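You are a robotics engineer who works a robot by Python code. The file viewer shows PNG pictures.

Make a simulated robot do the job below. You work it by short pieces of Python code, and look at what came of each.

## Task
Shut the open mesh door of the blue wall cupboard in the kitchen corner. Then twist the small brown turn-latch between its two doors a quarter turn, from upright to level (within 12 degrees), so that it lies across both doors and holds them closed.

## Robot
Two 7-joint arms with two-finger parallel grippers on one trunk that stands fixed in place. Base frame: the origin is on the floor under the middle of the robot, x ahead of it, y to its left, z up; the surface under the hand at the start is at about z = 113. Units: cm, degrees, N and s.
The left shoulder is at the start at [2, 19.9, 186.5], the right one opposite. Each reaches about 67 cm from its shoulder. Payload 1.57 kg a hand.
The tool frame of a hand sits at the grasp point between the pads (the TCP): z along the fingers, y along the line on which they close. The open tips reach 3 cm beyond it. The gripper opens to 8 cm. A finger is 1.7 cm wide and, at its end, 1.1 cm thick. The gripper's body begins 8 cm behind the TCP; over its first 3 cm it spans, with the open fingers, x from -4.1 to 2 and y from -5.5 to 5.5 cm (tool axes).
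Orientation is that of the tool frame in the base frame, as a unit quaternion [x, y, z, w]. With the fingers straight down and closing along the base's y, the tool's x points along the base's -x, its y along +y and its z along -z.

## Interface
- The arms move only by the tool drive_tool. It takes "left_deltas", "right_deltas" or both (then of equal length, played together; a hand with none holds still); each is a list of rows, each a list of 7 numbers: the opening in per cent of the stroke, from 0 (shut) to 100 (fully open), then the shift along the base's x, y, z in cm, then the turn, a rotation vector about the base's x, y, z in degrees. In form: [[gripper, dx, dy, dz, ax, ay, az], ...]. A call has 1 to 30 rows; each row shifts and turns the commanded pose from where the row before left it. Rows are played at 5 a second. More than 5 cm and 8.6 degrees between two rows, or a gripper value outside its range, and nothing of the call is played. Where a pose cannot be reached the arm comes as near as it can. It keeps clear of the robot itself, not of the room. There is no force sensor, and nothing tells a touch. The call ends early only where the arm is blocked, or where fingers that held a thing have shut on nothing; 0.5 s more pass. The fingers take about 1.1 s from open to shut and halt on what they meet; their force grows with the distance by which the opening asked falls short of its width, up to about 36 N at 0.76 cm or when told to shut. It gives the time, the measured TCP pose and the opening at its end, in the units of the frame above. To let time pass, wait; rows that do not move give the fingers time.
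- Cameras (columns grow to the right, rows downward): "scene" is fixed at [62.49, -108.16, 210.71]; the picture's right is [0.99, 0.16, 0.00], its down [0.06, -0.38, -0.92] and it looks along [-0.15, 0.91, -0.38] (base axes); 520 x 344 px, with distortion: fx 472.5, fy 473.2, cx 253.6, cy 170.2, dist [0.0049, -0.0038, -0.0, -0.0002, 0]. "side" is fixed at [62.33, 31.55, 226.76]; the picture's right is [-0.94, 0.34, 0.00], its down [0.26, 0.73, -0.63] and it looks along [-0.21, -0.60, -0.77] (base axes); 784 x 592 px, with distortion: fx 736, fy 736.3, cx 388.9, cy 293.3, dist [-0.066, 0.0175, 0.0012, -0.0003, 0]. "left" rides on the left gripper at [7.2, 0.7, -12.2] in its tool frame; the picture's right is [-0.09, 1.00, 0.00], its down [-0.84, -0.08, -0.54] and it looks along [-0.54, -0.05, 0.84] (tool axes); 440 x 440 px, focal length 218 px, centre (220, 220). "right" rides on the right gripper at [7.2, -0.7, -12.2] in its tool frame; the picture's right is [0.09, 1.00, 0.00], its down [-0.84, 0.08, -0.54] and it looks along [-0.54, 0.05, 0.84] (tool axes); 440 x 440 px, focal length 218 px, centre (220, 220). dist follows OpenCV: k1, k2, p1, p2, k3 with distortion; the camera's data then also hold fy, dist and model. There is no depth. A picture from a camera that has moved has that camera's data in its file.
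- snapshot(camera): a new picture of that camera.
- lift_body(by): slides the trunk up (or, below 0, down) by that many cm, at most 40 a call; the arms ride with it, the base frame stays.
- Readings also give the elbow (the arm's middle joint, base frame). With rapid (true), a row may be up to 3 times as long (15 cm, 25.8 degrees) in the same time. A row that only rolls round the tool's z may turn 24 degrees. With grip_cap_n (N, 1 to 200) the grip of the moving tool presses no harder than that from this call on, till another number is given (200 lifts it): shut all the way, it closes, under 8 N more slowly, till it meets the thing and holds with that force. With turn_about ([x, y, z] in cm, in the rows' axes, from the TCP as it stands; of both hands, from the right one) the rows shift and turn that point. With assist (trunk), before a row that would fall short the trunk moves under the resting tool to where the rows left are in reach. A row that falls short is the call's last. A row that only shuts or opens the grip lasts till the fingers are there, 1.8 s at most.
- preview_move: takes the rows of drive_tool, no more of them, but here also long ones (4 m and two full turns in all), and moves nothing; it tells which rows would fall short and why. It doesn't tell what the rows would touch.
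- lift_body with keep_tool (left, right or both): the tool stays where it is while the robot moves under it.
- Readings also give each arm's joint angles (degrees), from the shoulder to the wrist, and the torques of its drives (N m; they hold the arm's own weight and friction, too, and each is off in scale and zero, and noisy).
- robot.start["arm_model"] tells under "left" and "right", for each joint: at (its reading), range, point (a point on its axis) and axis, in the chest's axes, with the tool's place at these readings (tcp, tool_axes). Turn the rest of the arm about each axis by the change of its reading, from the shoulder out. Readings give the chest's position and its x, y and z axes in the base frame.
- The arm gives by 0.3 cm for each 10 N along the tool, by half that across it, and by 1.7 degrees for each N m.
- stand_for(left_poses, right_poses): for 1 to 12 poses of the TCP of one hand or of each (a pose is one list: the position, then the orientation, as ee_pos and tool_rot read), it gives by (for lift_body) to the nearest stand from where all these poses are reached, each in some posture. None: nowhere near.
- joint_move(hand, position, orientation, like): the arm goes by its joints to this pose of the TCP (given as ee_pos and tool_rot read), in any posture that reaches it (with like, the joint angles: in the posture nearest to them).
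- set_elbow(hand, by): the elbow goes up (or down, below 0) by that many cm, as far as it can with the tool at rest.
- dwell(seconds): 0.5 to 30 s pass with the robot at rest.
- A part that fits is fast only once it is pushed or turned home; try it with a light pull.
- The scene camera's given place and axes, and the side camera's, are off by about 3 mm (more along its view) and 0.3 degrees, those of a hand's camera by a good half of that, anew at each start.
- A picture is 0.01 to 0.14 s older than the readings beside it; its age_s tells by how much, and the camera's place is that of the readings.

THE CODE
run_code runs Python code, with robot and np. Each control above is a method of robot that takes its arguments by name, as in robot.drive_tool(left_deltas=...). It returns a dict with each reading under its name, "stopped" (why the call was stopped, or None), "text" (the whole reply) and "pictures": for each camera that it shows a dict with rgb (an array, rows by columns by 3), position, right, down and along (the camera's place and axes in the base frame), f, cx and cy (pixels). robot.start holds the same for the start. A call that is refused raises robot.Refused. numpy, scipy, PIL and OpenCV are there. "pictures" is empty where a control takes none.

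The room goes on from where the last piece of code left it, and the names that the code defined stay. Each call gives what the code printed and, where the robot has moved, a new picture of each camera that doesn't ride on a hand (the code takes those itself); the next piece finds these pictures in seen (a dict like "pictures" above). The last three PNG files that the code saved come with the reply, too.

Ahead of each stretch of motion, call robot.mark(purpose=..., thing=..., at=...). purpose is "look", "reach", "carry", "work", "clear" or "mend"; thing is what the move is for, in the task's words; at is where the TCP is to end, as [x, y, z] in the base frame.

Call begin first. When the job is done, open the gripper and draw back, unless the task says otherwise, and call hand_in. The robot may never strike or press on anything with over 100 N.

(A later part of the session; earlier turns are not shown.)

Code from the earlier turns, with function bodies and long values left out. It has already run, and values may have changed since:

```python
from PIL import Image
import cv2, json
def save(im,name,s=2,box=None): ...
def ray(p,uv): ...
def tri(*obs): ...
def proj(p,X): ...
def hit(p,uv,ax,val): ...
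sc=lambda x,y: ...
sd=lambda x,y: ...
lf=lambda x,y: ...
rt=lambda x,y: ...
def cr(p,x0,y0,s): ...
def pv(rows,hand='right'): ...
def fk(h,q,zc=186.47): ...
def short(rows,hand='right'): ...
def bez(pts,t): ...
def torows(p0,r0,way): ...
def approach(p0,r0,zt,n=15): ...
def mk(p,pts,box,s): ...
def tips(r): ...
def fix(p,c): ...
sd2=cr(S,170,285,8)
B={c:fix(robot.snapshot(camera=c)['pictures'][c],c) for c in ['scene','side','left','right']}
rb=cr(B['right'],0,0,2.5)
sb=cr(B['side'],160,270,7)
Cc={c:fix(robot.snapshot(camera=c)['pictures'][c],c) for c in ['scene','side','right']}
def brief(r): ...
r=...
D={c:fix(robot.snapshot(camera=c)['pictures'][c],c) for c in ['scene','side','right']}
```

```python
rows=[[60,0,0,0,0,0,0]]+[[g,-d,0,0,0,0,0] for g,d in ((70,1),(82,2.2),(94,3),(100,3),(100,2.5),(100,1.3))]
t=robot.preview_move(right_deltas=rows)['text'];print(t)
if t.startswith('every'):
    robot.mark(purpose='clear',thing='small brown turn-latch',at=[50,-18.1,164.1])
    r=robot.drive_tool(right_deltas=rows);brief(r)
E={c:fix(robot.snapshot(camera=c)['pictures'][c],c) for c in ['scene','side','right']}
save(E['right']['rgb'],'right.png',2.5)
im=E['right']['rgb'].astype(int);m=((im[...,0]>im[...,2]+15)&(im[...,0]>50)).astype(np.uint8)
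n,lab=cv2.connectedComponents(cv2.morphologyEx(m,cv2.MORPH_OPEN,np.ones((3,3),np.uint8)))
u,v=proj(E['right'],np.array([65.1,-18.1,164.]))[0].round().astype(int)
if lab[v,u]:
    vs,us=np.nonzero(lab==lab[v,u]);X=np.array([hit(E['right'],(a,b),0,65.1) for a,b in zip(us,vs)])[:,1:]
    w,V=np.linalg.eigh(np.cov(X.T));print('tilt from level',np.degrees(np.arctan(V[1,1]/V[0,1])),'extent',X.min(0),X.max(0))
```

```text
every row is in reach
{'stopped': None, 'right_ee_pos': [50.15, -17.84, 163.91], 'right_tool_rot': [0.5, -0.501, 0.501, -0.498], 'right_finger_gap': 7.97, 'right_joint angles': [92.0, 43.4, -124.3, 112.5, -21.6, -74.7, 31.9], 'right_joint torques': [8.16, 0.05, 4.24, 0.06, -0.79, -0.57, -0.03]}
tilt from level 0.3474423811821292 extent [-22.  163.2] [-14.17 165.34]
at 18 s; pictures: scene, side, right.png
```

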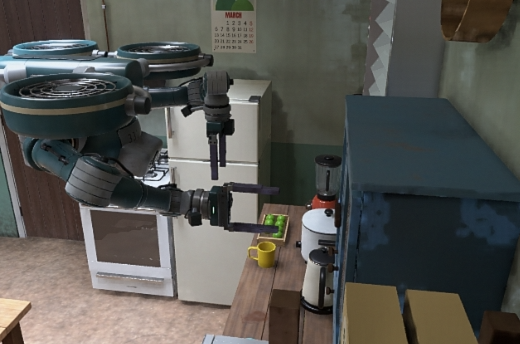

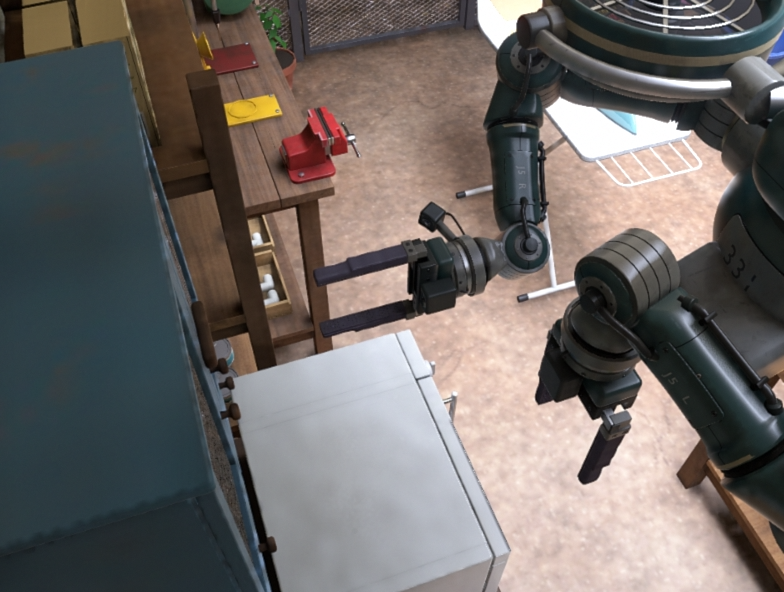

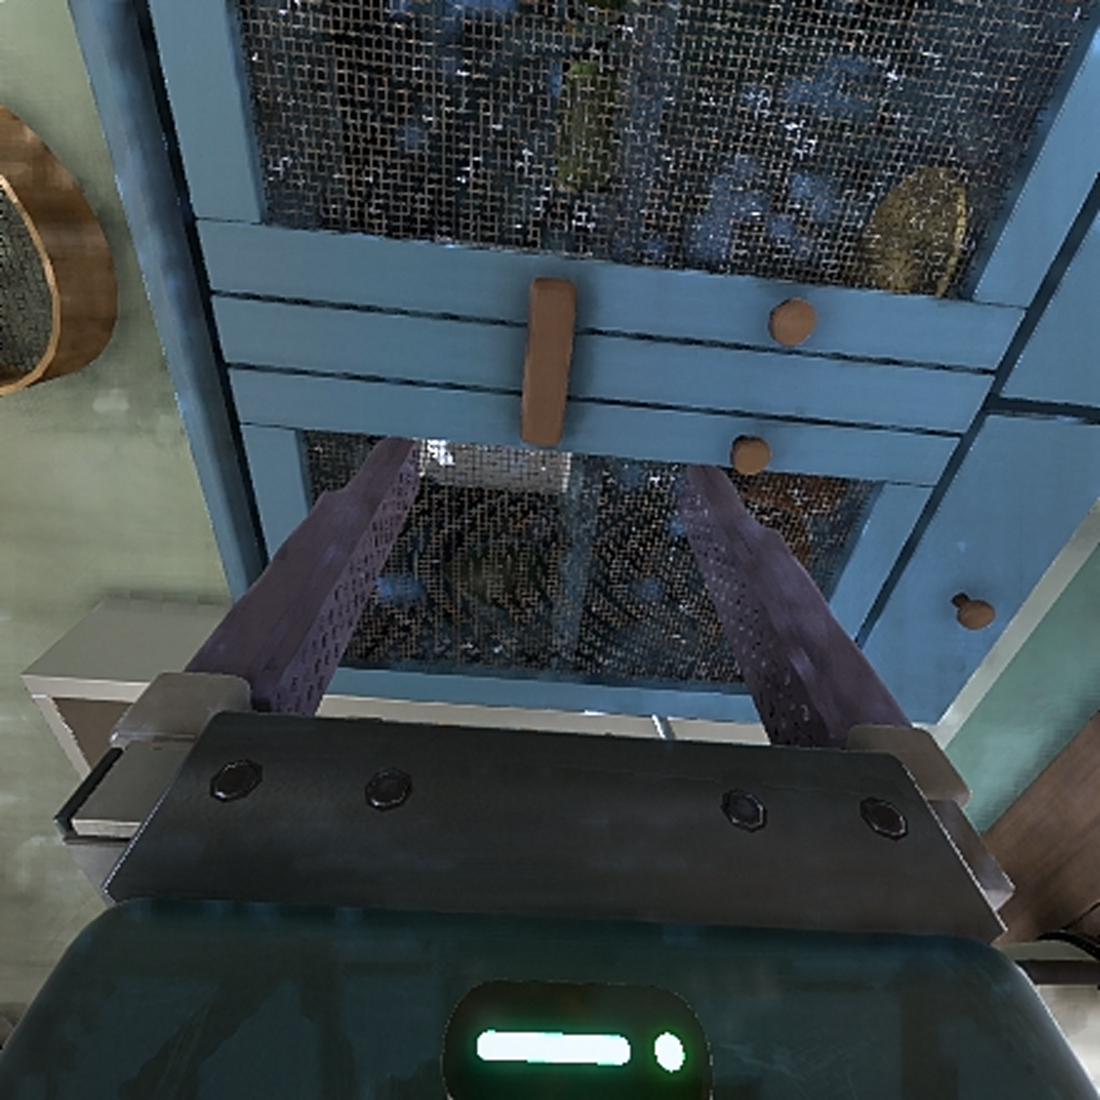

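Request:
hand_in()

```text
Handed in.
```

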